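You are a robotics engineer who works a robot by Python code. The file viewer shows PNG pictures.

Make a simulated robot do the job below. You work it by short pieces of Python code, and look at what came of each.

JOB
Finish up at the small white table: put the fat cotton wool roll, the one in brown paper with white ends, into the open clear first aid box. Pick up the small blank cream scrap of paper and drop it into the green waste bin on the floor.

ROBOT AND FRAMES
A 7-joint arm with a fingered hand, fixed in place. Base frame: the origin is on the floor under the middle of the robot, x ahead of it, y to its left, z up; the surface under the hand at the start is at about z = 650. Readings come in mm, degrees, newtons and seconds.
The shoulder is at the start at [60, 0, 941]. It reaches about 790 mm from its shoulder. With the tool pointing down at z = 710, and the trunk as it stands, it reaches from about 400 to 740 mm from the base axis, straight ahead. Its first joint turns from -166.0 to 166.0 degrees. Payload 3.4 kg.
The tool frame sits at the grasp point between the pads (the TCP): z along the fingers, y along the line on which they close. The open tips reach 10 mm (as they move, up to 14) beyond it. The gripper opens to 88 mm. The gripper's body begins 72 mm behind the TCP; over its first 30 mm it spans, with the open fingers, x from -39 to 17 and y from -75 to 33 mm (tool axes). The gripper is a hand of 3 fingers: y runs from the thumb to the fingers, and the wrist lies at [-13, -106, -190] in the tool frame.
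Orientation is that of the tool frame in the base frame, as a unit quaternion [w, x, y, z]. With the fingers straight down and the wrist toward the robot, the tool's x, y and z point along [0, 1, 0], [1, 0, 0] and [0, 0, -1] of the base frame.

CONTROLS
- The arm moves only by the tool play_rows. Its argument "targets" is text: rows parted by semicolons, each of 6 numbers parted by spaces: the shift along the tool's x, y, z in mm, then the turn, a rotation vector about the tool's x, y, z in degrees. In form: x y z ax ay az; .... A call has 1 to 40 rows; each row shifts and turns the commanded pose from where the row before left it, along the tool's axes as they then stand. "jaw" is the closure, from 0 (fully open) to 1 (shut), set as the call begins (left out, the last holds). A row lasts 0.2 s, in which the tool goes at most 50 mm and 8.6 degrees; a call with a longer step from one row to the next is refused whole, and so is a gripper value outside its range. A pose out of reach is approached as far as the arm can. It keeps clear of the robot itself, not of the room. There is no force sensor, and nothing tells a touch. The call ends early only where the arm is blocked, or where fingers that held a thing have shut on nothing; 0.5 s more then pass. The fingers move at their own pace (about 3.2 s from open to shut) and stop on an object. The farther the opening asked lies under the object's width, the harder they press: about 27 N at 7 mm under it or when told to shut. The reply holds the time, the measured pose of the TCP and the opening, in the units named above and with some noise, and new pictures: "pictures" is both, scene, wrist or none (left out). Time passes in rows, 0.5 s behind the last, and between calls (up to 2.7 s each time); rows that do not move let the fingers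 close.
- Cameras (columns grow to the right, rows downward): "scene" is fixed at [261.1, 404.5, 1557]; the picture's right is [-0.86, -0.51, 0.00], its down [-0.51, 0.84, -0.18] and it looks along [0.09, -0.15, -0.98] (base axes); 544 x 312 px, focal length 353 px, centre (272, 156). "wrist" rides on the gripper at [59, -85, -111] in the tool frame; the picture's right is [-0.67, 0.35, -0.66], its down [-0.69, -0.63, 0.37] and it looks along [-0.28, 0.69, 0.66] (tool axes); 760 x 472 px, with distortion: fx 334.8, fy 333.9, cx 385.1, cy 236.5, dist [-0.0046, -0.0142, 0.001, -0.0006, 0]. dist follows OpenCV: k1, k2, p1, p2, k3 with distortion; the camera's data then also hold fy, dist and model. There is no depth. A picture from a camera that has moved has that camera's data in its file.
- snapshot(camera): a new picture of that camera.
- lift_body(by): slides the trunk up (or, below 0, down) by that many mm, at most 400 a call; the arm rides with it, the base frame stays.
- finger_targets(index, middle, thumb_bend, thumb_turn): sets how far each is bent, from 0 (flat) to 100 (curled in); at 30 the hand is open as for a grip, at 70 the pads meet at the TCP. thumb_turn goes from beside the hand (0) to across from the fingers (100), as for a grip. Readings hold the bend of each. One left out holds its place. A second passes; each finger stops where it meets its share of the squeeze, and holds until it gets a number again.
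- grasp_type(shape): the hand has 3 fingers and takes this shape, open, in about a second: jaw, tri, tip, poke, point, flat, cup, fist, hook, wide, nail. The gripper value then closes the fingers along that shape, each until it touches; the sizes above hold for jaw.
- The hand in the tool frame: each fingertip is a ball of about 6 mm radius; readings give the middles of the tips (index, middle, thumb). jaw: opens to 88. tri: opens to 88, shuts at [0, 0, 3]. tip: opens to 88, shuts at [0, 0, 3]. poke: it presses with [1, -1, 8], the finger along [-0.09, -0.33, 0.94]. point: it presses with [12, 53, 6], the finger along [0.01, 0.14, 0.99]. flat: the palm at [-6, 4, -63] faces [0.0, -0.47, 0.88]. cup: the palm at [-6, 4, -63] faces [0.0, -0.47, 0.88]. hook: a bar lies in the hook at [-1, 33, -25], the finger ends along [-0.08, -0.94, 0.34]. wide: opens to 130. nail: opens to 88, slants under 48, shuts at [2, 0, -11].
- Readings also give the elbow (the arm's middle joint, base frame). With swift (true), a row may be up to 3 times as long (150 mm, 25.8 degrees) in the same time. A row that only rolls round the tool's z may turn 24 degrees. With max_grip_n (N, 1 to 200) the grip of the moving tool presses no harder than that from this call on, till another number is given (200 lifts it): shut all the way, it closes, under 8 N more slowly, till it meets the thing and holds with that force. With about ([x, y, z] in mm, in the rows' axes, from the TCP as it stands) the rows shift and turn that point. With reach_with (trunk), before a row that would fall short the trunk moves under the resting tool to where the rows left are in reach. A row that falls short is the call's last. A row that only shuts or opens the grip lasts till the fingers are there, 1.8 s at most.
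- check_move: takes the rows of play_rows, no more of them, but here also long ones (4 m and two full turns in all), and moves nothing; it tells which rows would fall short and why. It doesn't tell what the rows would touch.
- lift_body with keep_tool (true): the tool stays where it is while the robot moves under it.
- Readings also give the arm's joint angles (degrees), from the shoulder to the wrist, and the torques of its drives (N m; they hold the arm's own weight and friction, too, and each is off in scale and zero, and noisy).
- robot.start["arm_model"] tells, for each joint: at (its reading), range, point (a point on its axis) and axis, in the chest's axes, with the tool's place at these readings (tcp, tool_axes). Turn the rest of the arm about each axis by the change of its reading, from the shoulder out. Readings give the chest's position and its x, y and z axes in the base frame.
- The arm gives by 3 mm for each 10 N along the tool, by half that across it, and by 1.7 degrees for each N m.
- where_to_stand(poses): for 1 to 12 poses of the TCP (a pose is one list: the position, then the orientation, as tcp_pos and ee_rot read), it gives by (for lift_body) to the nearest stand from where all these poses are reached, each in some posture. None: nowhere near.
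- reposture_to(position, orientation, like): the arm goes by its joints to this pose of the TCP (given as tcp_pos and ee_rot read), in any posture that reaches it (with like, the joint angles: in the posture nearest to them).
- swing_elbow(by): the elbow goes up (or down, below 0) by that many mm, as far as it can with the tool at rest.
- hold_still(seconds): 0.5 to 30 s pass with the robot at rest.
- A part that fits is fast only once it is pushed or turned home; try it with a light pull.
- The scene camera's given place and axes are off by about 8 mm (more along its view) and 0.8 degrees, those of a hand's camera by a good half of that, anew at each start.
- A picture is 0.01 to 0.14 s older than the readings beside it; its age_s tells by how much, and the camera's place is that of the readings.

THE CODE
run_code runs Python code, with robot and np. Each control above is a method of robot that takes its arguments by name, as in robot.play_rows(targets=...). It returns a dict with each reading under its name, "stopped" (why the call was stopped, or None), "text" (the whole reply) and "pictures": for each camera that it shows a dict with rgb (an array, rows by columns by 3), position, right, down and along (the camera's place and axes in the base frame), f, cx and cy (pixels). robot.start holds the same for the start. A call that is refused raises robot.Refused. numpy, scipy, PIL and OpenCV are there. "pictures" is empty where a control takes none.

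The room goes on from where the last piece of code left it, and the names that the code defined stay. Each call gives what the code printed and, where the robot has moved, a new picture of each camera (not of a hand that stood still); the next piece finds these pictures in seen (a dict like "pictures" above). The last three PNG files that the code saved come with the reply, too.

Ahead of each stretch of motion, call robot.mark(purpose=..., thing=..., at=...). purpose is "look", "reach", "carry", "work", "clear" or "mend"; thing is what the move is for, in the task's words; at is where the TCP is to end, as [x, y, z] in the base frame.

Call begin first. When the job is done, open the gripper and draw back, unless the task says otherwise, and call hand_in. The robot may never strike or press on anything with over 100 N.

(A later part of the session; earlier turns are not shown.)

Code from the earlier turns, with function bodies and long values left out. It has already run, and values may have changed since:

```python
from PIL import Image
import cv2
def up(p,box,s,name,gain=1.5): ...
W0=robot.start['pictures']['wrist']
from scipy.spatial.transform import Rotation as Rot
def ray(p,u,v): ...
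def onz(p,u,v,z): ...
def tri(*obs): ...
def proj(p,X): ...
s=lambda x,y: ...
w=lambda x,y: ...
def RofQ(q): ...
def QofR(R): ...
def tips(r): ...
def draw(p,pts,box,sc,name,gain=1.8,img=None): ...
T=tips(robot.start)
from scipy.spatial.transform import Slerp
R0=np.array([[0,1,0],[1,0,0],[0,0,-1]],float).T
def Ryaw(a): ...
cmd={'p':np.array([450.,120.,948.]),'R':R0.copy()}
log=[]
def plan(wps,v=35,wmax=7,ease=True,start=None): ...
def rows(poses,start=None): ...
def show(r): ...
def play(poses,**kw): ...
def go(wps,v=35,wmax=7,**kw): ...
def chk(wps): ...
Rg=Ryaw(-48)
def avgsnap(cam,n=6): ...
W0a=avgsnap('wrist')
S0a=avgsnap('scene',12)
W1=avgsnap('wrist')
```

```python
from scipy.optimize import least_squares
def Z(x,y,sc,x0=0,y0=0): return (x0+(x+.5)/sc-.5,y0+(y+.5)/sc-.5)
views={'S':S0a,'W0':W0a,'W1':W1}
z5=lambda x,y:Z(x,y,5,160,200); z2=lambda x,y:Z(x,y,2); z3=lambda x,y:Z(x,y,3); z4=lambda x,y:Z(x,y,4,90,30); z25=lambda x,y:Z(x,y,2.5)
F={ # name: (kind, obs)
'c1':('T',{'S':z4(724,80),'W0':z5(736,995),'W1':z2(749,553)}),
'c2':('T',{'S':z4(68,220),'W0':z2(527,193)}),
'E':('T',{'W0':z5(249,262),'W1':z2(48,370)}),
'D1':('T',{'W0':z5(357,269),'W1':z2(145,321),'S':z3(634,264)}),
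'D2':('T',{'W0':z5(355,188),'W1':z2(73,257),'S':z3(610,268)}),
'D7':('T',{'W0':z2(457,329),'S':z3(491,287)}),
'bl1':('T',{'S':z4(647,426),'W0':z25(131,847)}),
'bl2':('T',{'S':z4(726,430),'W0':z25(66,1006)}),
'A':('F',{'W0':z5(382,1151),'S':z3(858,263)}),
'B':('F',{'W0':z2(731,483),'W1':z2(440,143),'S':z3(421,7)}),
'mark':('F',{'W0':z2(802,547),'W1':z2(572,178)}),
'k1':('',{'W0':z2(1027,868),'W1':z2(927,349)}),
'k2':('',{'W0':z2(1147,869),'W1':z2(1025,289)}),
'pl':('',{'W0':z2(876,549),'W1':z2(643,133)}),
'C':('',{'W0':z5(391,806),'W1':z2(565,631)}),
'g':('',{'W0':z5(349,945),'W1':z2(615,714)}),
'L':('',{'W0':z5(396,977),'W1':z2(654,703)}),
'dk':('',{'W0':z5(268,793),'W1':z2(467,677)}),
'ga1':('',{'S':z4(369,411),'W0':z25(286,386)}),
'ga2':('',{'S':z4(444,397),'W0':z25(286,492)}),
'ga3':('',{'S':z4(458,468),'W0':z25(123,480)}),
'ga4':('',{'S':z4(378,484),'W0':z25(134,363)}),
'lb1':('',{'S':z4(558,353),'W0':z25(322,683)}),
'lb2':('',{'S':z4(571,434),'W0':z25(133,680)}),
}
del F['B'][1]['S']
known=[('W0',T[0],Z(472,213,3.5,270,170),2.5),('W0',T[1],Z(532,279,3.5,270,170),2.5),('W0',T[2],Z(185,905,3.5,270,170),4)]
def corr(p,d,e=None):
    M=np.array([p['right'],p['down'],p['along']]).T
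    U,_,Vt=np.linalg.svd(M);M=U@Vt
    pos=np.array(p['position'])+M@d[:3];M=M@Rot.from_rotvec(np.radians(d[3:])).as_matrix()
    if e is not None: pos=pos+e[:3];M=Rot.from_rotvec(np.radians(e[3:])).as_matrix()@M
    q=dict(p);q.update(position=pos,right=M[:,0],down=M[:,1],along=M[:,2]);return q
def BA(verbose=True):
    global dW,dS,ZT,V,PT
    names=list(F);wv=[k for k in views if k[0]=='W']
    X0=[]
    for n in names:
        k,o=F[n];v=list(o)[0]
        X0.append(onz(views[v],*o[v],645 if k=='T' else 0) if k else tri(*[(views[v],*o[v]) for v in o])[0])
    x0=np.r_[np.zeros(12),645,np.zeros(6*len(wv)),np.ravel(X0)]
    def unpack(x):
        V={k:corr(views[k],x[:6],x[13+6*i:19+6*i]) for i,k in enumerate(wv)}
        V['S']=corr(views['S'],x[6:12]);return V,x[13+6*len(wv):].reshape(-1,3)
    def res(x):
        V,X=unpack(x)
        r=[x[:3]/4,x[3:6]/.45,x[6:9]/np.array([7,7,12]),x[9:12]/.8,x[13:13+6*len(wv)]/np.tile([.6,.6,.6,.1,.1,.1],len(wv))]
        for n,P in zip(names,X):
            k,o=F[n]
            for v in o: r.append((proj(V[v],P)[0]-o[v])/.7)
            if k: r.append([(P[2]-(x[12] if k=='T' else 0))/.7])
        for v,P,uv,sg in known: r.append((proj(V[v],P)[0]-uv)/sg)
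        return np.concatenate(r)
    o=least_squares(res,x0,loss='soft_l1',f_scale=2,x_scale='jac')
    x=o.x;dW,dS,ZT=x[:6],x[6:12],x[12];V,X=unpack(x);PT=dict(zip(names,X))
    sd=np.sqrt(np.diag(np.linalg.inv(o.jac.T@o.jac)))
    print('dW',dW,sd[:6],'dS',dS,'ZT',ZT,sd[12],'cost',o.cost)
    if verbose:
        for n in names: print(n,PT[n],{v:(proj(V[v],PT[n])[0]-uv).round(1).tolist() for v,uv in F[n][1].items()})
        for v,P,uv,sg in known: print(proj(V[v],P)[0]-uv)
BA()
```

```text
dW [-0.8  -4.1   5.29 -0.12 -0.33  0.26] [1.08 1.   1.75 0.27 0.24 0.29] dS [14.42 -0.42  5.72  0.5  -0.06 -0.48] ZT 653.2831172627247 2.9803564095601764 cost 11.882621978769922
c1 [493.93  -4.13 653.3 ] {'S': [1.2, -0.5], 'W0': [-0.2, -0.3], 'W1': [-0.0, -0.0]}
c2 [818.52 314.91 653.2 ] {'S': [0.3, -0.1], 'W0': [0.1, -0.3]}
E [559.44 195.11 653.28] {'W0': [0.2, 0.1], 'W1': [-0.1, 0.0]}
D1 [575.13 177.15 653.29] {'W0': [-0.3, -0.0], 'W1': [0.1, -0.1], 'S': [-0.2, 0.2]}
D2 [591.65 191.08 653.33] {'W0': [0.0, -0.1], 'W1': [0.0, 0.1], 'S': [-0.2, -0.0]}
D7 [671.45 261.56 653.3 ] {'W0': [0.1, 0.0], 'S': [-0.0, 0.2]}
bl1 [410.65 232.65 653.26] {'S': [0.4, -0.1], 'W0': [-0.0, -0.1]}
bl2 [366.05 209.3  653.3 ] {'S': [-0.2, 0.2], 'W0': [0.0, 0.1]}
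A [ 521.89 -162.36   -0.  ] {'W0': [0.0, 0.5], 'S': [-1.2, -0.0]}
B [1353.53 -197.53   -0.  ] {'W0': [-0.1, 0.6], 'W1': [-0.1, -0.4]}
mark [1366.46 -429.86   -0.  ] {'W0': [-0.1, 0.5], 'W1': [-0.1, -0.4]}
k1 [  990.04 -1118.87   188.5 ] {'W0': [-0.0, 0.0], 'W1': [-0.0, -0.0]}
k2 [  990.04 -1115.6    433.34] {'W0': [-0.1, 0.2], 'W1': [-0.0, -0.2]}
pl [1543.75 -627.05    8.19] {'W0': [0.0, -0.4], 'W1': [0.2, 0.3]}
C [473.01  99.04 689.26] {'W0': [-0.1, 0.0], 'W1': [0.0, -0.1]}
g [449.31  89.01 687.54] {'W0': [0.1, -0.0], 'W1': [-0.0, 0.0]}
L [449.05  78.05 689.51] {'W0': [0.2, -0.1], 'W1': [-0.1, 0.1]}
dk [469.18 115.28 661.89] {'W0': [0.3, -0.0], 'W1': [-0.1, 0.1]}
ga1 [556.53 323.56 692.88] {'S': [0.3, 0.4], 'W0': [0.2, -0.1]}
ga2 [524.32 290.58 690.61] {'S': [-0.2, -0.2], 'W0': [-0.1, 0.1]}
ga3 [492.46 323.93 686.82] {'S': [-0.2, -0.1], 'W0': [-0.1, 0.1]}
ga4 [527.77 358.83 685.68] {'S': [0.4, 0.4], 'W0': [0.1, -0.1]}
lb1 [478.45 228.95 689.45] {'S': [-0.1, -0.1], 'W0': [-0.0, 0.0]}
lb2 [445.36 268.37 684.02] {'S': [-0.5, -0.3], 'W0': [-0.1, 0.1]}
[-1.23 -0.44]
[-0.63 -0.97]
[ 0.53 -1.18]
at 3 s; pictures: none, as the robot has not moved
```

```python
ax=np.array([np.cos(np.radians(41.5)),np.sin(np.radians(41.5)),0]);nx=np.array([ax[1],-ax[0],0])
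sil=[('W0',z5(268,915)),('W0',z5(461,900)),('W1',z2(540,732)),('W1',z2(620,628))]
def rs(x):
    out=[]
    for v,uv in sil:
        o,d=ray(V[v],*uv);n=np.cross(d,ax);n/=np.linalg.norm(n)
        out.append(abs((np.array([461,88.5,x[1]])+x[0]*nx-o)@n)-x[2])
    out.append((x[1]-x[2]-ZT)*.3)
    return out
o=least_squares(rs,[0,672,19]);print(o.x,o.fun,np.array([461,88.5,0])+o.x[0]*nx)
print('ends',onz(V['W0'],*z5(360,752),675),onz(V['W0'],*z5(365,1052),672))
def ortho(p,z,x0,x1,y0,y1,sc,name=None,gain=1.7,grid=50,pts=()):
    xs=np.arange(x0,x1,1/sc);ys=np.arange(y1,y0,-1/sc)
    X,Y=np.meshgrid(xs,ys);P=np.stack([X.ravel(),Y.ravel(),np.full(X.size,z)],1)
    D=P-p['position'];c=np.stack([D@p['right'],D@p['down'],D@p['along']],1)
    a=c[:,0]/c[:,2];b=c[:,1]/c[:,2];r2=a*a+b*b
    k1,k2,p1,p2,_=p.get('dist',np.zeros(5));f=1+k1*r2+k2*r2*r2
    u=p['f']*(a*f+2*p1*a*b+p2*(r2+2*a*a))+p['cx'];v=p.get('fy',p['f'])*(b*f+p1*(r2+2*b*b)+2*p2*a*b)+p['cy']
    u[(c[:,2]<=0)|(r2>2.6)]=-99
    im=cv2.remap(p['rgb'].astype(np.float32),u.reshape(X.shape).astype(np.float32),v.reshape(X.shape).astype(np.float32),cv2.INTER_CUBIC)
    im=np.ascontiguousarray(np.clip(im*gain,0,255).astype(np.uint8))
    if grid:
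      for x in range(int(np.ceil(x0/grid))*grid,x1,grid):
        for y in range(int(np.ceil(y0/grid))*grid,y1,grid):
            cv2.drawMarker(im,(int((x-x0)*sc),int((y1-y)*sc)),(255,0,0),cv2.MARKER_CROSS,8,1)
            cv2.putText(im,f'{x},{y}',(int((x-x0)*sc)+3,int((y1-y)*sc)-3),0,.35,(255,0,0))
    for q in pts: cv2.circle(im,(int((q[0]-x0)*sc),int((y1-q[1])*sc)),int(6*sc),(0,0,255),1)
    if name: Image.fromarray(im).save(name)
    return im
ortho(V['S'],690,380,700,160,470,3,'a.png');ortho(V['W0'],690,380,700,160,470,3,'b.png',2);_=ortho(V['S'],653,190,510,180,500,3,'c.png',1.5)
```

```text
[  0.9  670.47  17.68] [ 0.32  0.48 -0.29 -0.47 -0.15] [461.6   87.82   0.  ]
ends [481.93 107.93 675.  ] [438.8   69.95 672.  ]
at 3 s; pictures: a.png, b.png, c.png
```

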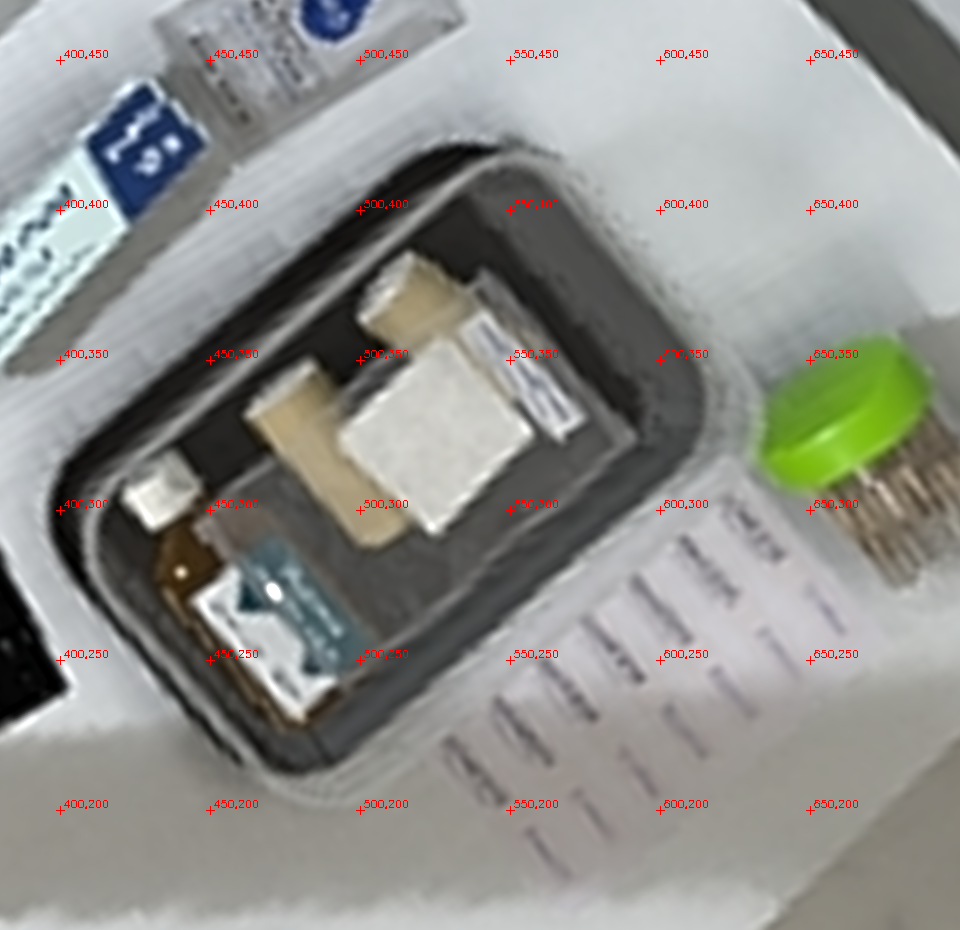

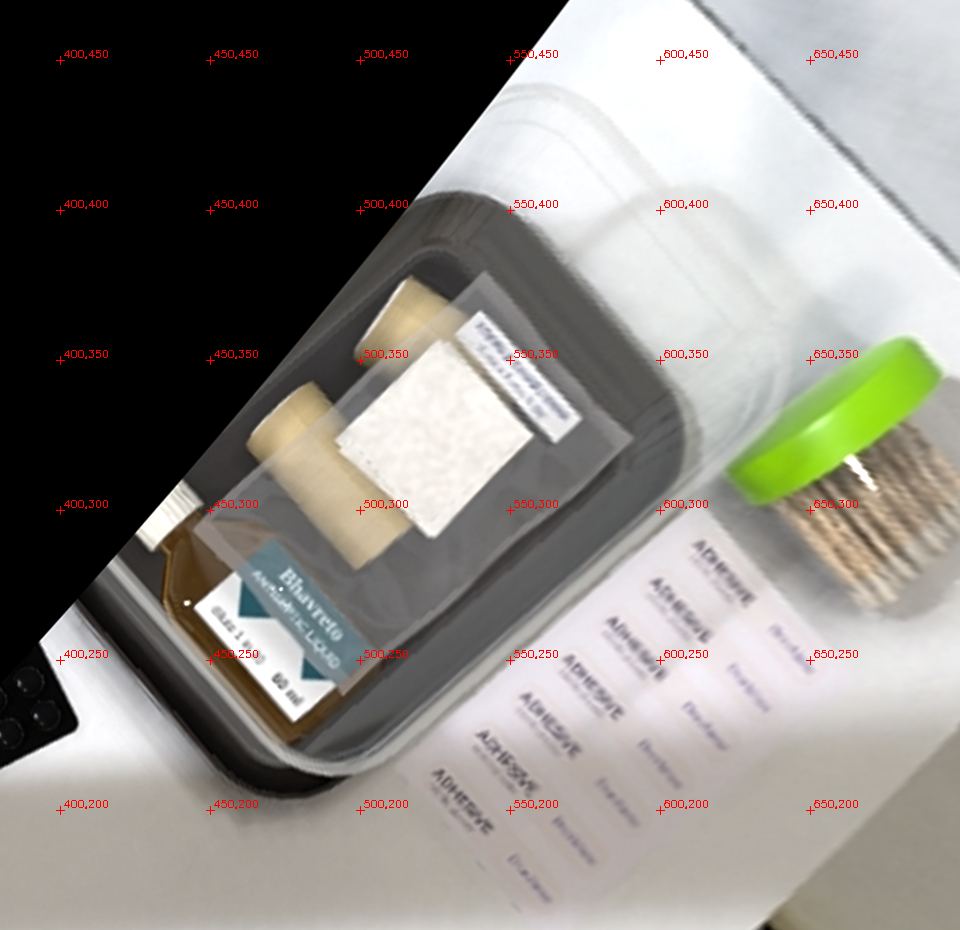

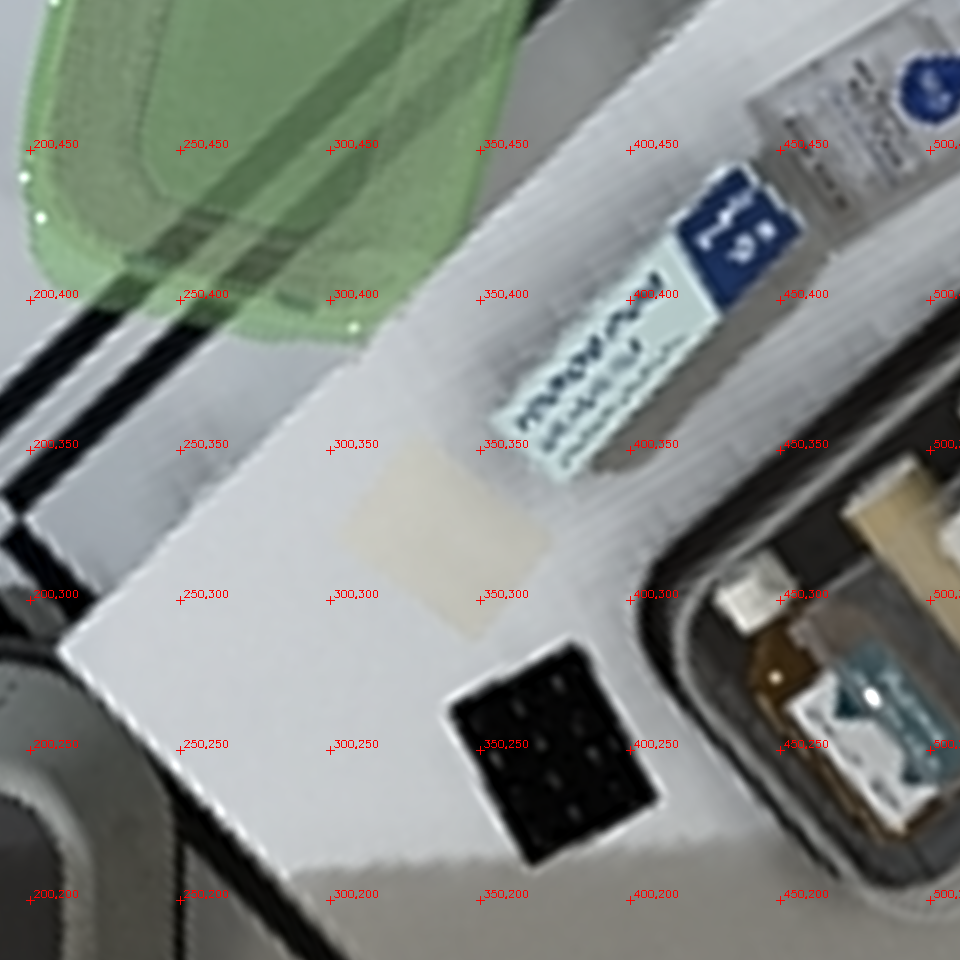

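```python
ims=[np.hstack([ortho(V[v],z,370,650,180,440,2.2,gain=g) for v,g in(('S',1.5),('W0',1.8))]) for z in (725,745)]
Image.fromarray(np.vstack(ims)).save('a.png')
```

```text
at 3 s; pictures: a.png
```

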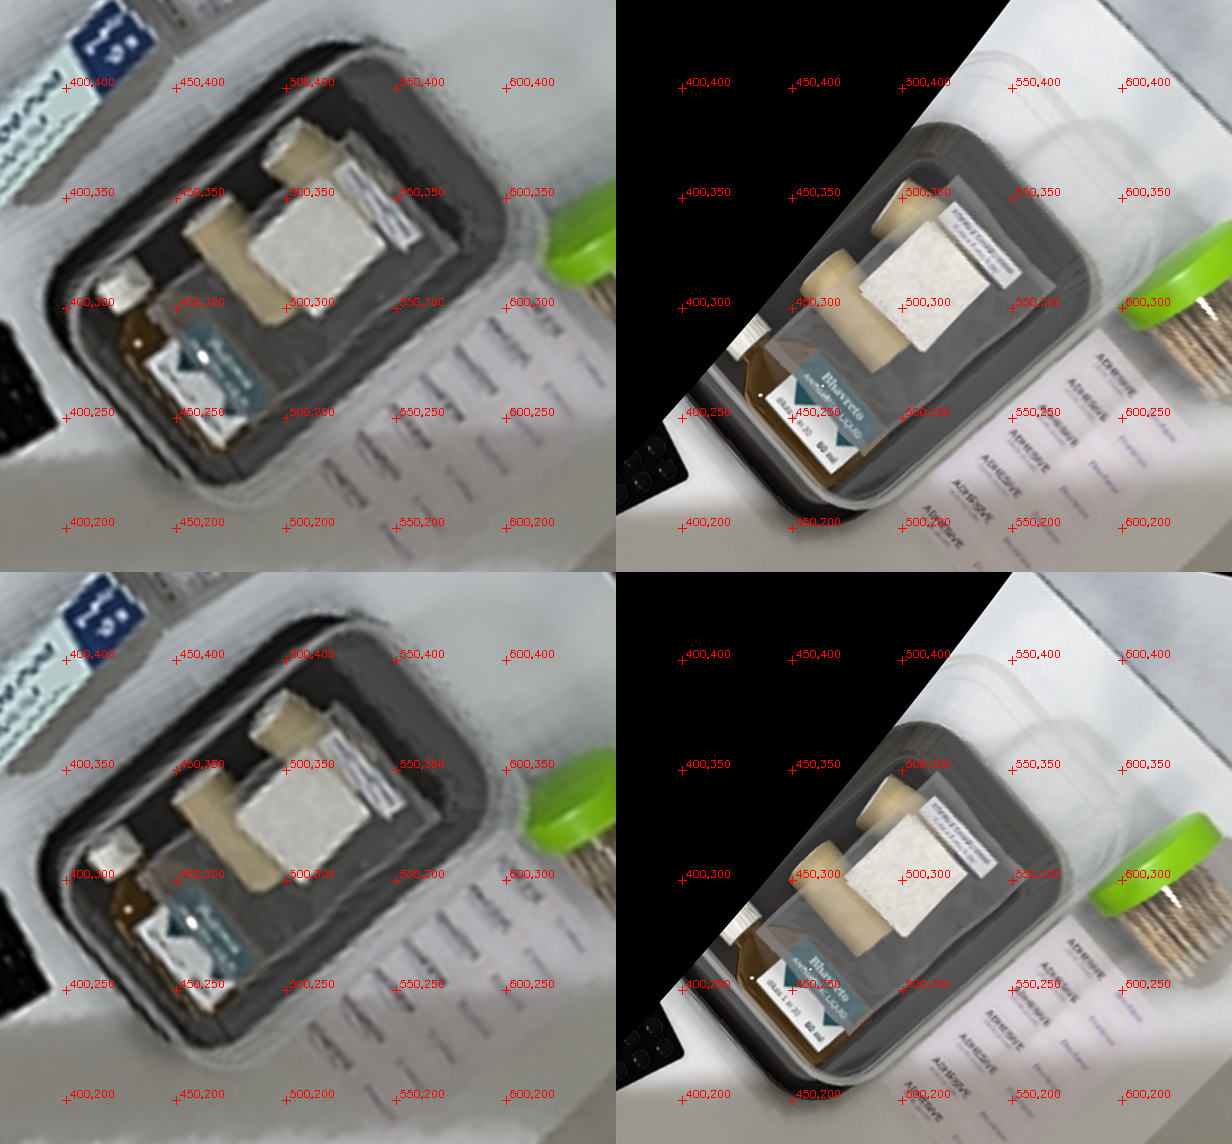

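```python
robot.mark(purpose='reach',thing='cotton wool roll',at=[461.5,89,675])
r=go([((461.5,89,710),Rg),((461.5,89,675),Rg)],v=20,jaw=0.25,pictures='wrist')
W2=r['pictures']['wrist']
r=play([(cmd['p'],cmd['R'])],jaw=1,max_grip_n=8,pictures='both')
up(W2,(200,100,600,472),2.5,'w.png',2)
```

```text
{'stopped': None, 't': 4.8, 'tcp_pos': [462.1, 88.4, 675.2], 'ee_rot': [0.0, 0.934, 0.357, 0.0], 'opening': 64.5, 'bend': [40.0, 40.0, 42.0, 99.0], 'fingertips': [[4.7, 38.7, 2.9], [-9.4, 38.6, 3.2], [-0.2, -39.2, 2.6]], 'joint angles': [-29.7, 37.7, -3.9, 115.2, -66.6, 36.5, 133.5], 'joint torques': [-0.08, -9.39, 0.43, -4.11, -0.13, 0.41, 0.1], 'elbow': [222.3, 88.3, 1129.4]}
err [ 0.6 -0.6  0.2] [ 0.    0.   -0.16]
{'stopped': None, 't': 8.2, 'tcp_pos': [461.9, 88.5, 675.5], 'ee_rot': [0.0, 0.934, 0.357, 0.0], 'opening': 0.1, 'bend': [70.0, 71.0, 65.0, 100.0], 'fingertips': [[4.8, 2.0, 2.4], [-8.6, 1.6, 3.2], [-0.3, -13.7, 2.9]], 'joint angles': [-29.7, 37.6, -3.9, 115.2, -66.5, 36.5, 133.4], 'joint torques': [0.43, -8.99, 0.42, -4.29, -0.16, 0.31, 0.05], 'elbow': [222.3, 88.3, 1129.4]}
err [ 0.4 -0.5  0.5] [ 0.    0.   -0.16]
at 8 s; pictures: scene, wrist, w.png
```

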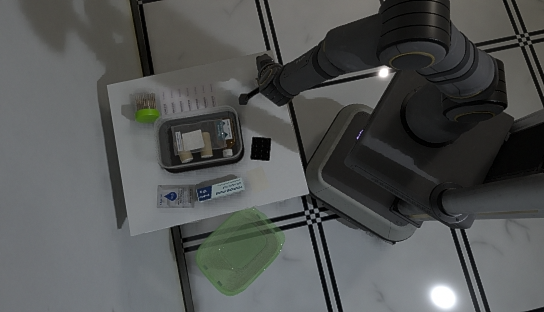

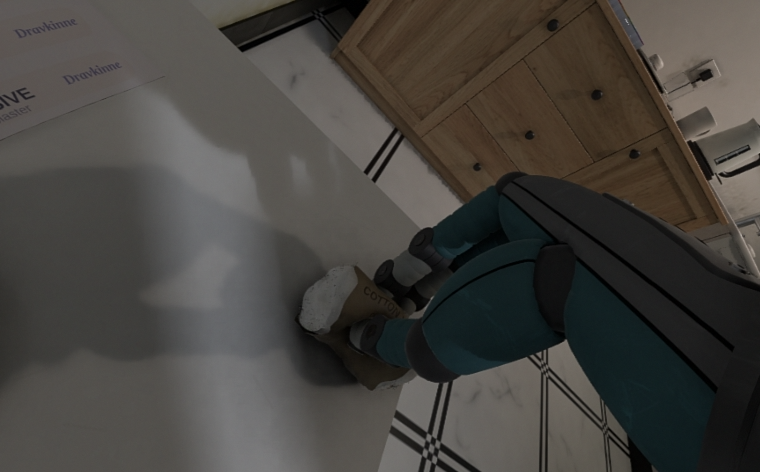

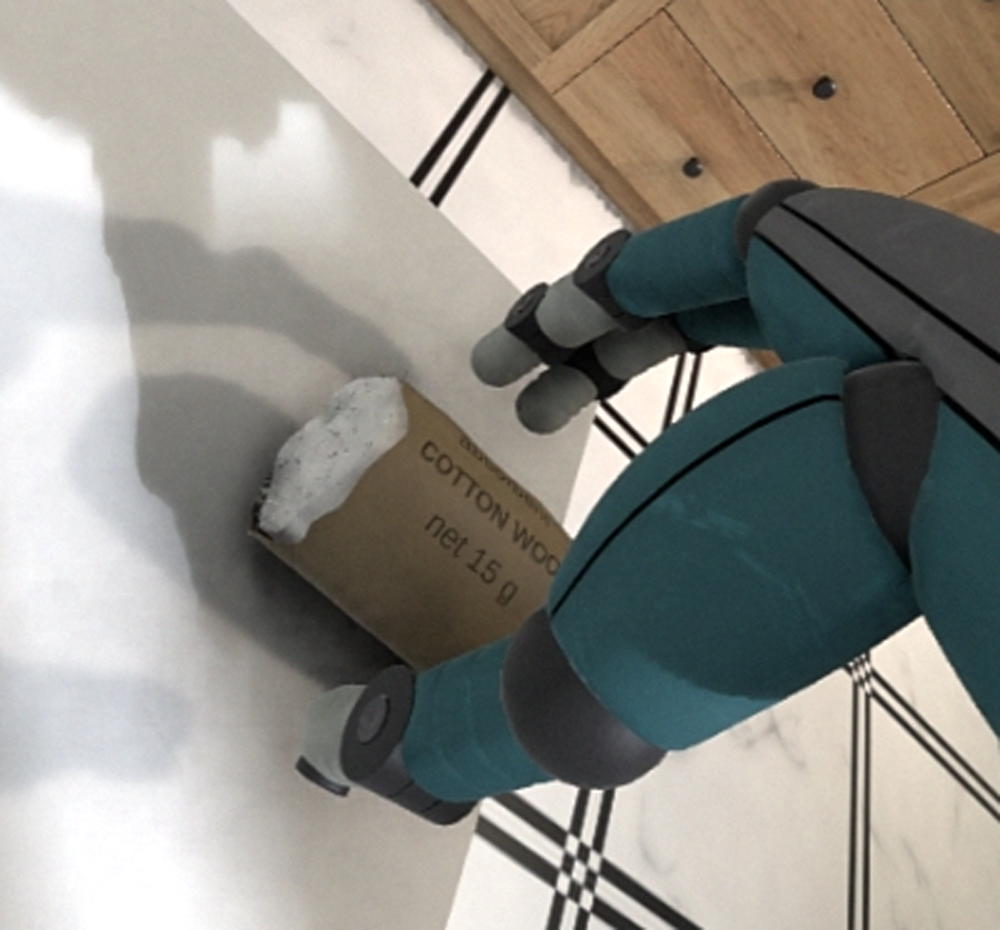

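```python
W3=avgsnap('wrist')
up(W3,(270,220,480,410),5,'w.png',2.8)
up(W3,(0,0,760,472),2,'w2.png',2.2)
print(r['text'])
```

```text
t: 8.2
tcp_pos: [461.9, 88.5, 675.5]
ee_rot: [0.0, 0.934, 0.357, 0.0]
opening: 0.1
shape: jaw
bend: [70.0, 71.0, 65.0, 100.0]
fingertips: [[4.8, 2.0, 2.4], [-8.6, 1.6, 3.2], [-0.3, -13.7, 2.9]]
joint angles: [-29.7, 37.6, -3.9, 115.2, -66.5, 36.5, 133.4]
joint torques: [0.43, -8.99, 0.42, -4.29, -0.16, 0.31, 0.05]
elbow: [222.3, 88.3, 1129.4]
joints allow a turn about the tool's z of: [140.0, -30.0]
trunk travel left (down, up): [-414.0, 176.0]
chest position: [-1.0, 1.1, 939.6]
chest axes: [[1.0, 0.0, 0.0002], [0.0, 1.0, -0.0009], [-0.0002, 0.0009, 1.0]]
at 8 s; pictures: w.png, w2.png
```

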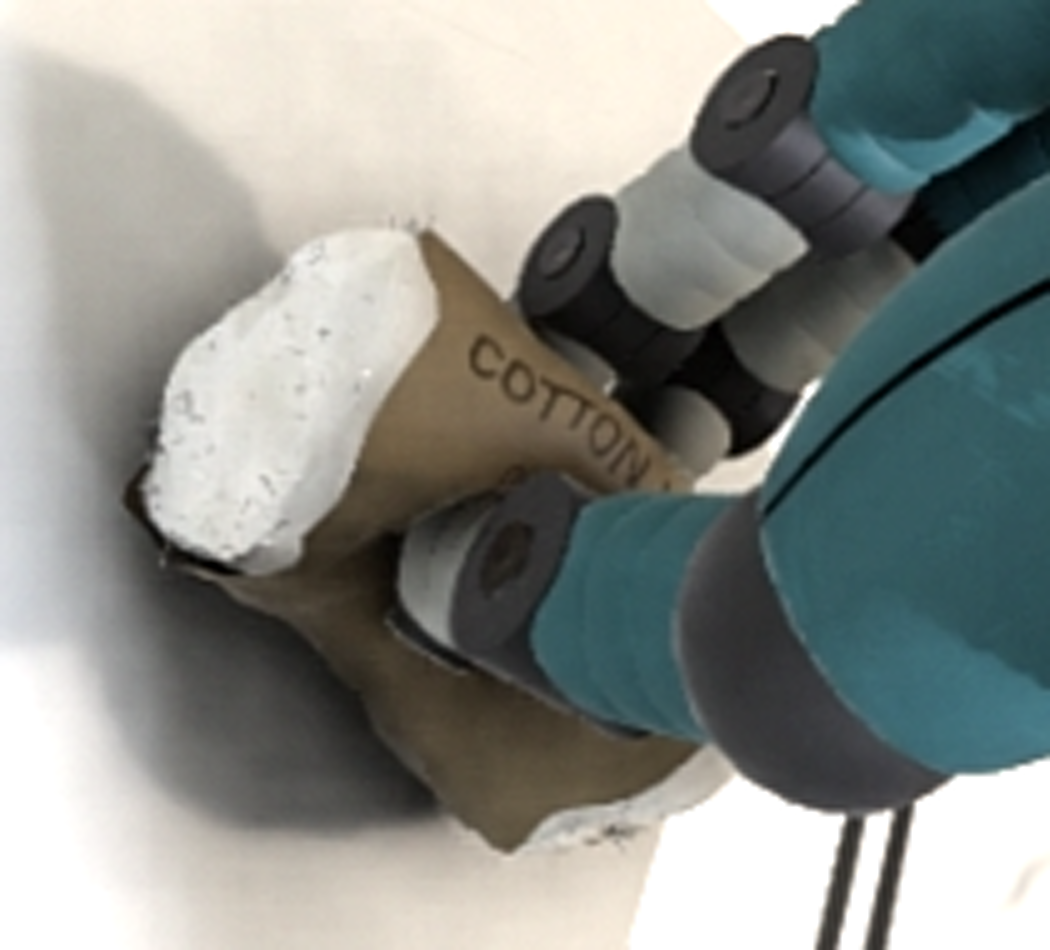

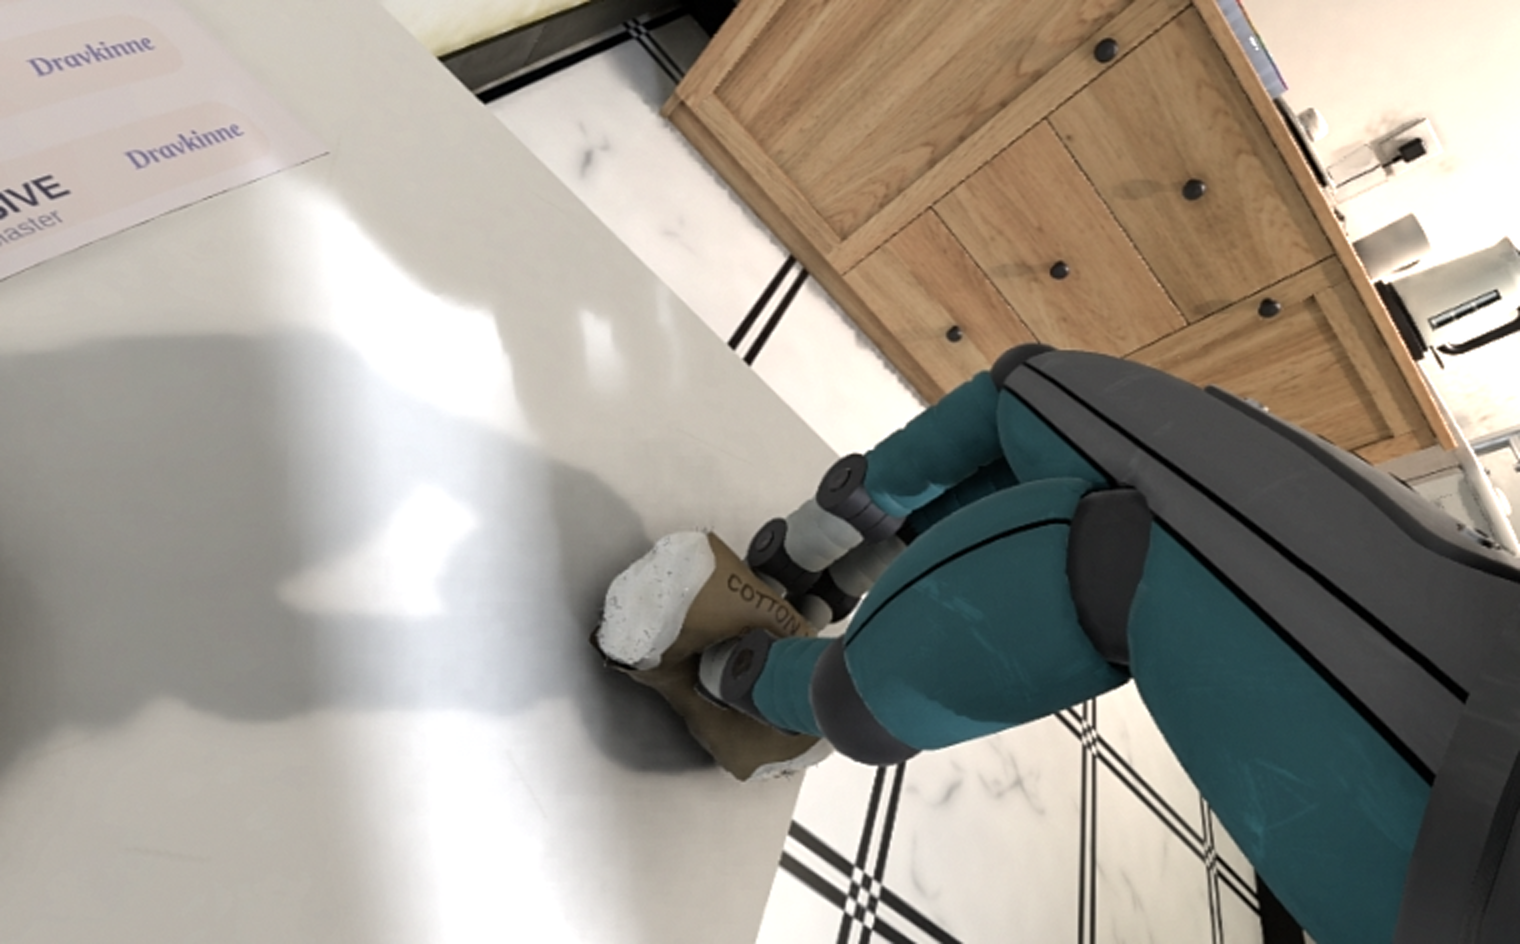

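```python
r3=r
robot.mark(purpose='carry',thing='cotton wool roll',at=[505,297,714])
r=go([((462,90,700),Rg),((466,108,745),Rg)],v=22,pictures='both')
```

```text
{'stopped': None, 't': 9.9, 'tcp_pos': [466.1, 107.5, 745.2], 'ee_rot': [0.0, 0.934, 0.357, 0.0], 'opening': 0.2, 'bend': [71.0, 71.0, 65.0, 100.0], 'fingertips': [[5.7, 1.9, 2.2], [-8.6, 1.6, 3.2], [-0.3, -13.7, 2.9]], 'joint angles': [-28.1, 27.4, 0.3, 113.9, -56.3, 44.7, 120.2], 'joint torques': [0.39, -8.92, 1.2, -5.92, -0.19, 0.28, -0.02], 'elbow': [192.3, 71.7, 1156.7]}
err [ 0.1 -0.5  0.2] [ 0.    0.   -0.16]
at 10 s; pictures: scene, wrist
```

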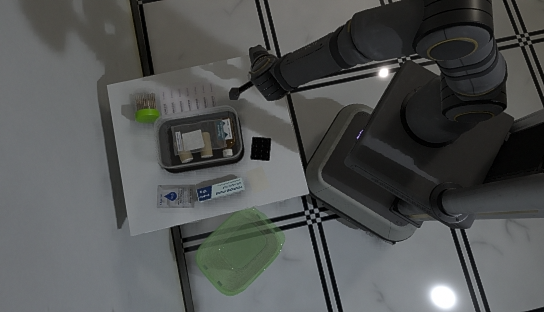

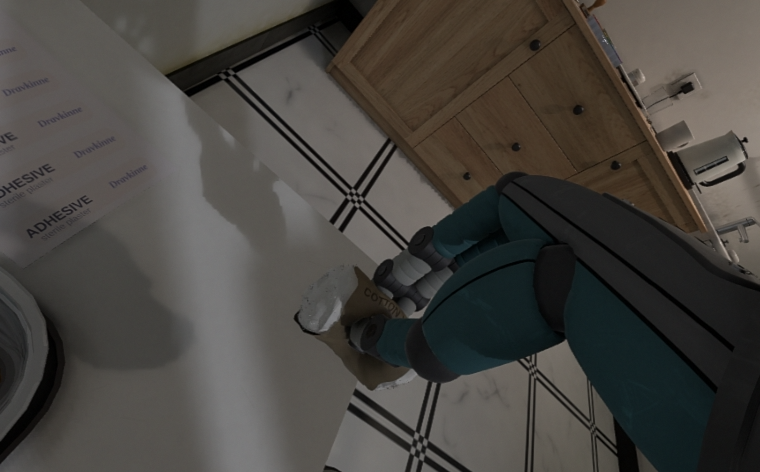

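```python
W4=avgsnap('wrist')
Rb=Ryaw(-42);Rp=Ryaw(-38)
chk([((474,150,778),Rg),((503,295,775),Rb),((503,295,712),Rb),((503,295,775),Rb),((338,321,760),Rp),((338,321,658),Rp),((338,321,720),Rp),((290,540,700),Ryaw(20)),((290,540,500),Ryaw(50))])
```

```text
every row is in reach
fingertips at the last pose, as now bent (base frame): [[286.0, 545.0, 497.0], [297.0, 536.0, 496.0], [281.0, 529.0, 497.0]]
at 14 s; pictures: scene, wrist
```

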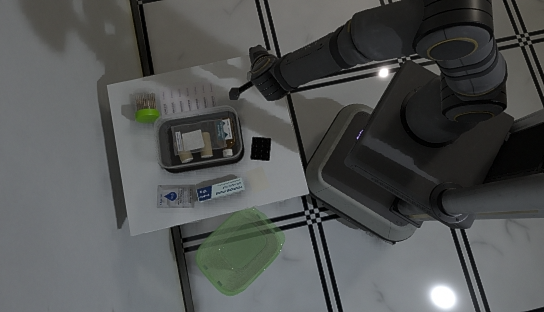

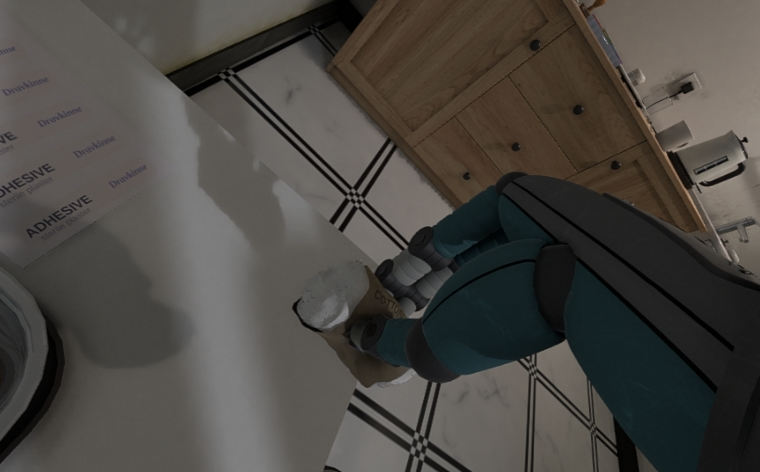

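```python
r=go([((472,138,775),Rg),((482,190,785),Ryaw(-46)),((500,280,778),Rb),((503,295,762),Rb)],v=32,pictures='both')
W5=r['pictures']['wrist']
up(W5,(0,0,760,472),2,'w.png',2.2)
```

```text
{'stopped': None, 't': 15.7, 'tcp_pos': [504.4, 293.5, 762.2], 'ee_rot': [-0.001, 0.913, 0.408, -0.001], 'opening': 0.2, 'bend': [71.0, 71.0, 65.0, 100.0], 'fingertips': [[5.7, 1.9, 2.2], [-8.6, 1.6, 3.2], [-0.3, -12.5, 3.5]], 'joint angles': [-40.1, 49.4, 7.4, 72.2, -47.7, 65.5, 110.2], 'joint torques': [-0.01, -11.1, 1.44, -7.11, -0.42, 0.09, 0.08], 'elbow': [227.1, 145.3, 1085.7]}
err [ 1.4 -1.5  0.2] [0.06 0.15 0.16]
at 16 s; pictures: scene, wrist, w.png
```

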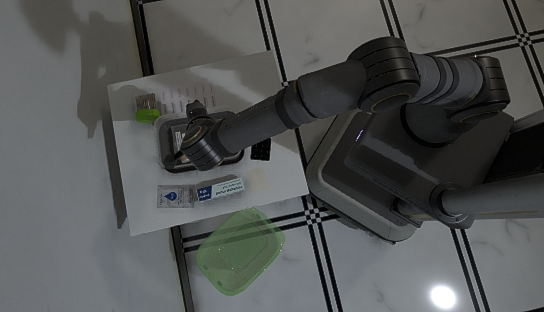

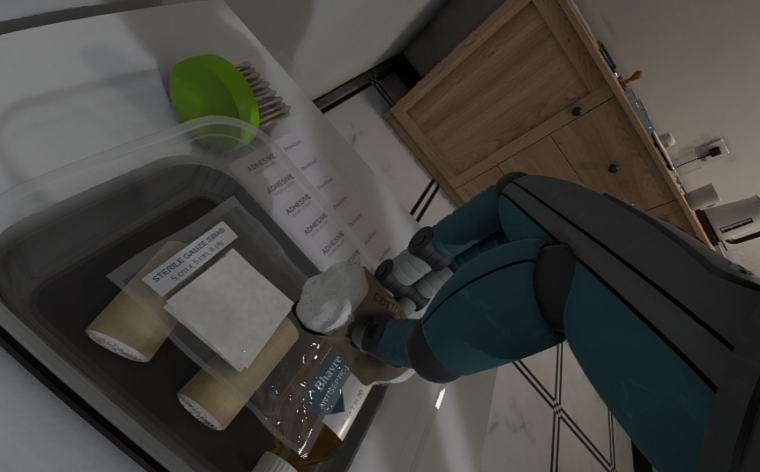

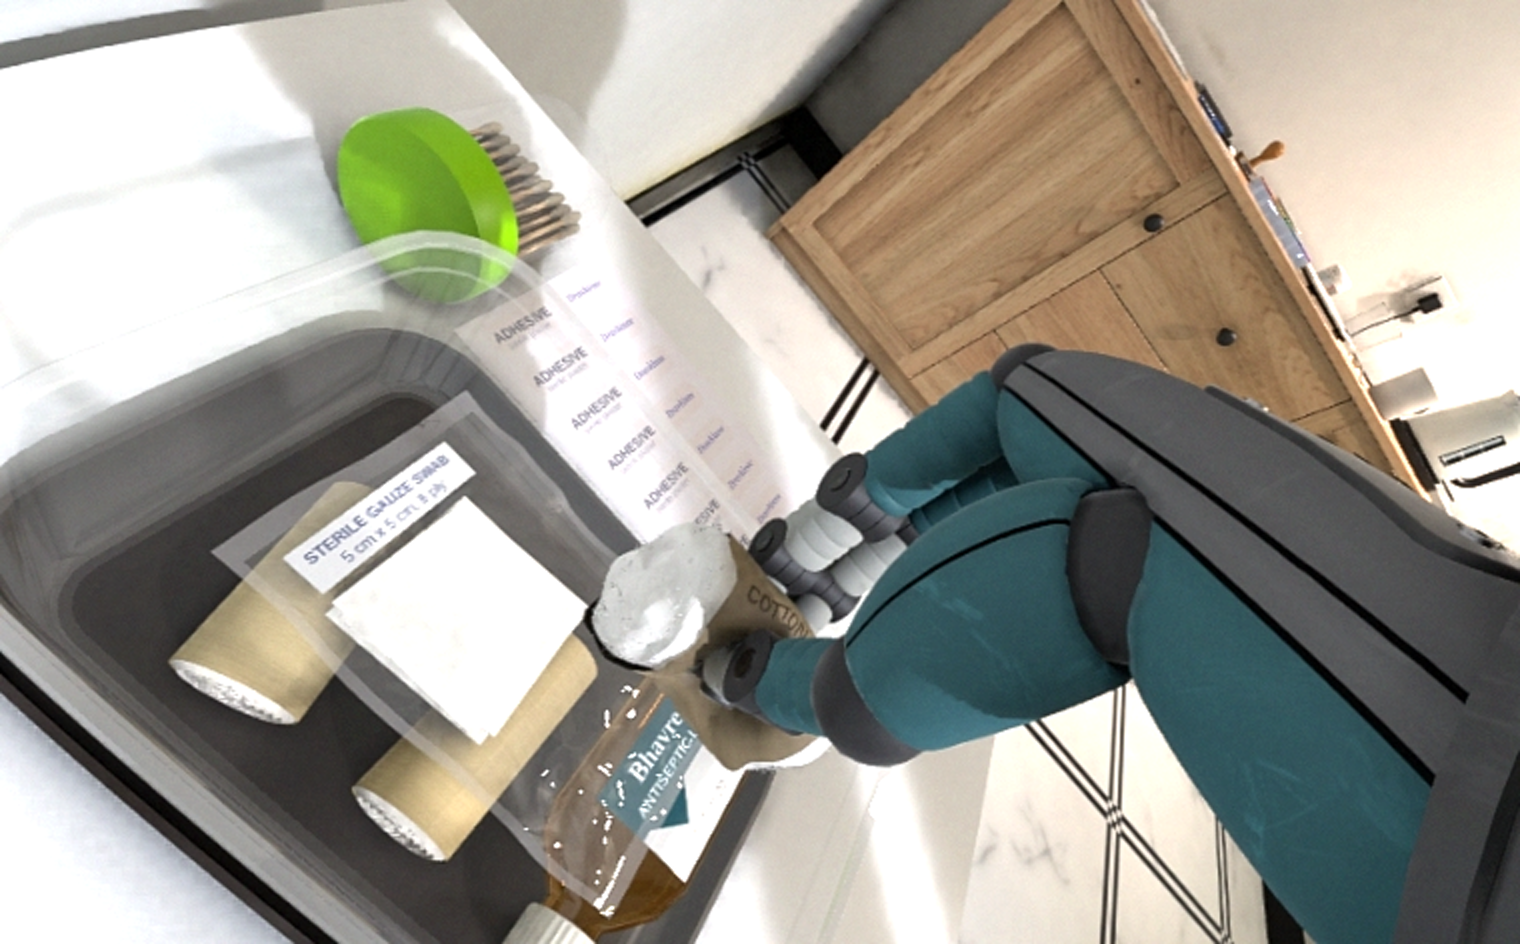

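```python
views['W3']=W3;views['W5']=W5
for n,uv in dict(D1=(185,145),D2=(91,56),E=(53,189),k1=(954,333),k2=(1060,270),pl=(661,113),mark=(591,153)).items(): F[n][1]['W3']=z2(*uv)
F['pc']=('T',{'W1':z2(263,310),'W3':z2(329,153)})
for n,uv in dict(D7=(583,292),D1=(768,510),D2=(741,474),ga1=(465,496),ga2=(588,607),ga3=(480,741),ga4=(330,607),pl=(767,235),mark=(710,267)).items(): F[n][1]['W5']=z2(*uv)
F['k3']=('',{'W1':z2(1152,213),'W3':z2(1194,189),'W5':z2(1227,337)})
F['k4']=('',{'W1':z2(1063,81),'W3':z2(1106,50),'W5':z2(1154,223)})
F['pk1']=('',{'W0':z25(358,351),'W5':z2(468,391)})
F['pk2']=('',{'W0':z25(122,298),'W5':z2(211,552)})
F['pk3']=('',{'W0':z25(60,625),'W5':z2(609,917)})
F['l1']=('',{'W0':z25(308,356),'W5':z2(445,442)})
F['l2']=('',{'W0':z25(148,326),'W5':z2(283,558)})
BA()
```

```text
dW [-0.88 -3.71  4.5   0.13 -0.31  0.16] [1.02 0.92 1.65 0.18 0.17 0.18] dS [14.38  1.71  0.14  0.54 -0.05 -0.66] ZT 651.7364337658804 1.7801251449814908 cost 28.333650207323736
c1 [495.22  -4.95 651.89] {'S': [1.3, -0.6], 'W0': [0.0, -0.1], 'W1': [-0.4, 0.0]}
c2 [821.17 317.84 651.64] {'S': [0.4, -0.1], 'W0': [0.1, -0.3]}
E [560.29 196.05 651.74] {'W0': [0.1, 0.1], 'W1': [-0.0, -0.0], 'W3': [-0.0, 0.0]}
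D1 [576.23 177.87 651.69] {'W0': [-0.2, 0.1], 'W1': [0.5, 0.0], 'S': [-0.0, 0.1], 'W3': [-0.5, 0.1], 'W5': [0.4, -0.6]}
D2 [592.65 192.11 651.96] {'W0': [-0.0, -0.1], 'W1': [0.1, 0.2], 'S': [0.0, -0.0], 'W3': [0.0, -0.1], 'W5': [-0.4, 0.0]}
D7 [672.6  263.45 651.64] {'W0': [-0.2, 0.1], 'S': [0.3, 0.3], 'W5': [0.1, -0.3]}
bl1 [410.59 233.12 651.69] {'S': [0.5, -0.3], 'W0': [-0.1, -0.2]}
bl2 [365.86 209.45 651.73] {'S': [-0.0, -0.0], 'W0': [-0.0, 0.0]}
A [ 524.64 -161.82   -0.  ] {'W0': [-0.0, 0.6], 'S': [-1.6, -0.1]}
B [1358.84 -194.62   -0.  ] {'W0': [-0.0, 0.7], 'W1': [-0.2, -0.4]}
mark [1375.4  -427.43   -0.04] {'W0': [0.1, 0.2], 'W1': [-0.4, -0.8], 'W3': [0.0, -0.4], 'W5': [0.2, 2.3]}
k1 [  992.43 -1104.55   198.18] {'W0': [0.1, -0.3], 'W1': [0.0, -0.1], 'W3': [0.1, 0.5]}
k2 [  988.36 -1095.69   443.16] {'W0': [-0.1, -0.0], 'W1': [0.3, -0.1], 'W3': [-0.2, 0.1]}
pl [1544.81 -620.14   11.47] {'W0': [-0.3, -0.2], 'W1': [-0.1, 0.8], 'W3': [0.7, -0.4], 'W5': [-0.3, -0.5]}
C [473.37  99.34 689.15] {'W0': [-0.2, 0.1], 'W1': [0.0, -0.1]}
g [449.66  89.22 687.48] {'W0': [0.0, -0.0], 'W1': [-0.0, 0.0]}
L [449.45  78.24 689.45] {'W0': [0.2, -0.1], 'W1': [-0.0, 0.1]}
dk [469.47 115.65 661.97] {'W0': [0.3, -0.0], 'W1': [-0.1, 0.1]}
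ga1 [560.17 327.85 684.46] {'S': [-0.3, 1.2], 'W0': [0.0, 0.1], 'W5': [0.1, -0.1]}
ga2 [526.56 293.24 684.41] {'S': [-0.5, 0.2], 'W0': [-0.0, 0.1], 'W5': [0.1, -0.0]}
ga3 [493.55 326.18 682.88] {'S': [-0.3, -0.0], 'W0': [0.3, -0.1], 'W5': [-0.0, 0.3]}
ga4 [529.06 360.25 684.83] {'S': [0.3, -0.2], 'W0': [1.7, -0.9], 'W5': [-0.2, 0.8]}
lb1 [479.27 229.92 686.13] {'S': [0.0, 0.0], 'W0': [0.0, -0.0]}
lb2 [445.63 269.58 680.76] {'S': [-0.4, -0.2], 'W0': [-0.1, 0.1]}
pc [583.77 152.63 651.65] {'W1': [-0.6, -0.0], 'W3': [0.4, 0.0]}
k3 [  997.48 -1120.5    682.64] {'W1': [-0.0, -0.2], 'W3': [0.0, 0.1], 'W5': [-0.0, 0.0]}
k4 [1185.74 -908.65  684.2 ] {'W1': [0.0, -0.1], 'W3': [-0.1, 0.0], 'W5': [0.1, 0.0]}
pk1 [593.31 326.55 686.36] {'W0': [0.1, -0.1], 'W5': [-0.0, 0.1]}
pk2 [542.72 383.41 685.34] {'W0': [-0.4, 0.3], 'W5': [0.1, -0.2]}
pk3 [444.8  295.95 684.1 ] {'W0': [-0.6, 0.2], 'W5': [0.1, -0.4]}
l1 [575.45 333.59 686.64] {'W0': [-0.1, 0.1], 'W5': [0.0, -0.1]}
l2 [541.29 370.04 685.58] {'W0': [-0.1, 0.1], 'W5': [0.0, -0.1]}
[-1.08  0.08]
[-0.59 -0.47]
[ 0.78 -2.46]
at 16 s; pictures: none, as the robot has not moved
```

```python
r=go([((503,296,709),Rb)],v=16)
robot.mark(purpose='clear',thing='cotton wool roll',at=[503,296,775])
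r=play([(cmd['p'],cmd['R'])],jaw=0.36,pictures='both')
```

```text
{'stopped': None, 't': 17.6, 'tcp_pos': [502.6, 296.1, 709.2], 'ee_rot': [-0.002, 0.913, 0.408, 0.0], 'opening': 0.2, 'bend': [71.0, 71.0, 65.0, 100.0], 'fingertips': [[5.7, 1.9, 2.2], [-8.6, 1.6, 3.2], [-0.3, -12.5, 3.5]], 'joint angles': [-41.3, 55.8, 5.8, 71.4, -49.1, 61.2, 114.3], 'joint torques': [0.07, -11.32, 1.14, -6.51, -0.33, 0.1, 0.08], 'elbow': [236.2, 159.2, 1058.7]}
err [-0.4  0.1  0.2] [0.21 0.09 0.16]
{'stopped': None, 't': 18.9, 'tcp_pos': [502.5, 296.2, 709.4], 'ee_rot': [-0.002, 0.913, 0.408, 0.0], 'opening': 55.9, 'bend': [45.0, 45.0, 44.0, 99.0], 'fingertips': [[4.8, 34.5, 3.0], [-8.4, 34.5, 3.6], [-0.1, -35.1, 3.4]], 'joint angles': [-41.3, 55.8, 5.8, 71.4, -49.1, 61.2, 114.3], 'joint torques': [0.42, -11.74, 0.91, -6.55, -0.44, 0.24, 0.03], 'elbow': [236.2, 159.2, 1058.7]}
err [-0.5  0.2  0.4] [0.21 0.09 0.16]
at 19 s; pictures: scene, wrist
```

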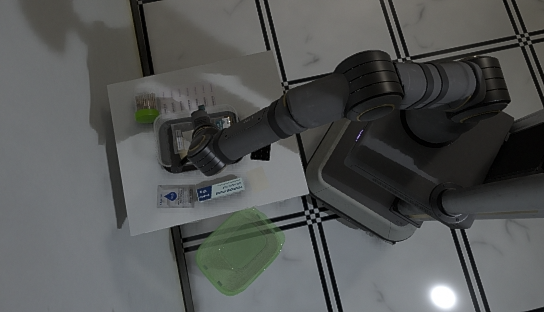

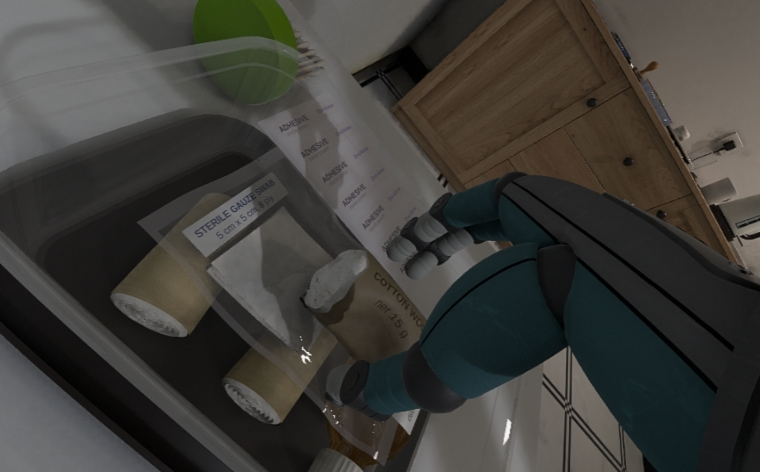

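```python
W6=r['pictures']['wrist']
r=go([((503,296,750),Rb),((492,298,772),Rb)],v=25)
robot.mark(purpose='reach',thing='cream scrap of paper',at=[338,321,659])
r=go([((440,306,780),Ryaw(-41)),((360,318,770),Rp),((338,321,745),Rp),((338,321,725),Rp)],v=32,jaw=0.62,pictures='both')
r7=r;W7=avgsnap('wrist');S7=avgsnap('scene')
up(W7,(0,0,760,472),2,'w.png',1.8);up(S7,(140,80,330,240),6,'s.png',1.6)
```

```text
{'stopped': None, 't': 20.6, 'tcp_pos': [491.5, 297.5, 772.2], 'ee_rot': [-0.002, 0.913, 0.408, 0.0], 'opening': 56.4, 'bend': [45.0, 44.0, 44.0, 99.0], 'fingertips': [[4.8, 34.5, 3.0], [-8.4, 34.5, 3.6], [-0.1, -35.1, 3.4]], 'joint angles': [-40.1, 47.2, 9.0, 74.4, -48.3, 66.8, 111.4], 'joint torques': [0.0, -10.71, 1.7, -6.95, -0.28, 0.29, -0.02], 'elbow': [222.2, 140.9, 1093.6]}
err [-0.5 -0.5  0.2] [0.21 0.09 0.16]
{'stopped': None, 't': 22.8, 'tcp_pos': [339.6, 320.8, 724.7], 'ee_rot': [0.0, 0.899, 0.438, 0.0], 'opening': 34.3, 'bend': [56.0, 55.0, 54.0, 100.0], 'fingertips': [[5.3, 21.4, 3.3], [-8.7, 22.6, 3.0], [-0.2, -23.7, 1.9]], 'joint angles': [-54.2, 38.5, 11.1, 100.5, -50.4, 62.3, 134.3], 'joint torques': [0.39, -9.38, 1.46, -5.18, -0.36, 0.25, 0.13], 'elbow': [166.6, 157.1, 1124.1]}
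err [ 1.6 -0.2 -0.3] [ 0.    0.   -0.05]
at 23 s; pictures: scene, wrist, w.png, s.png
```

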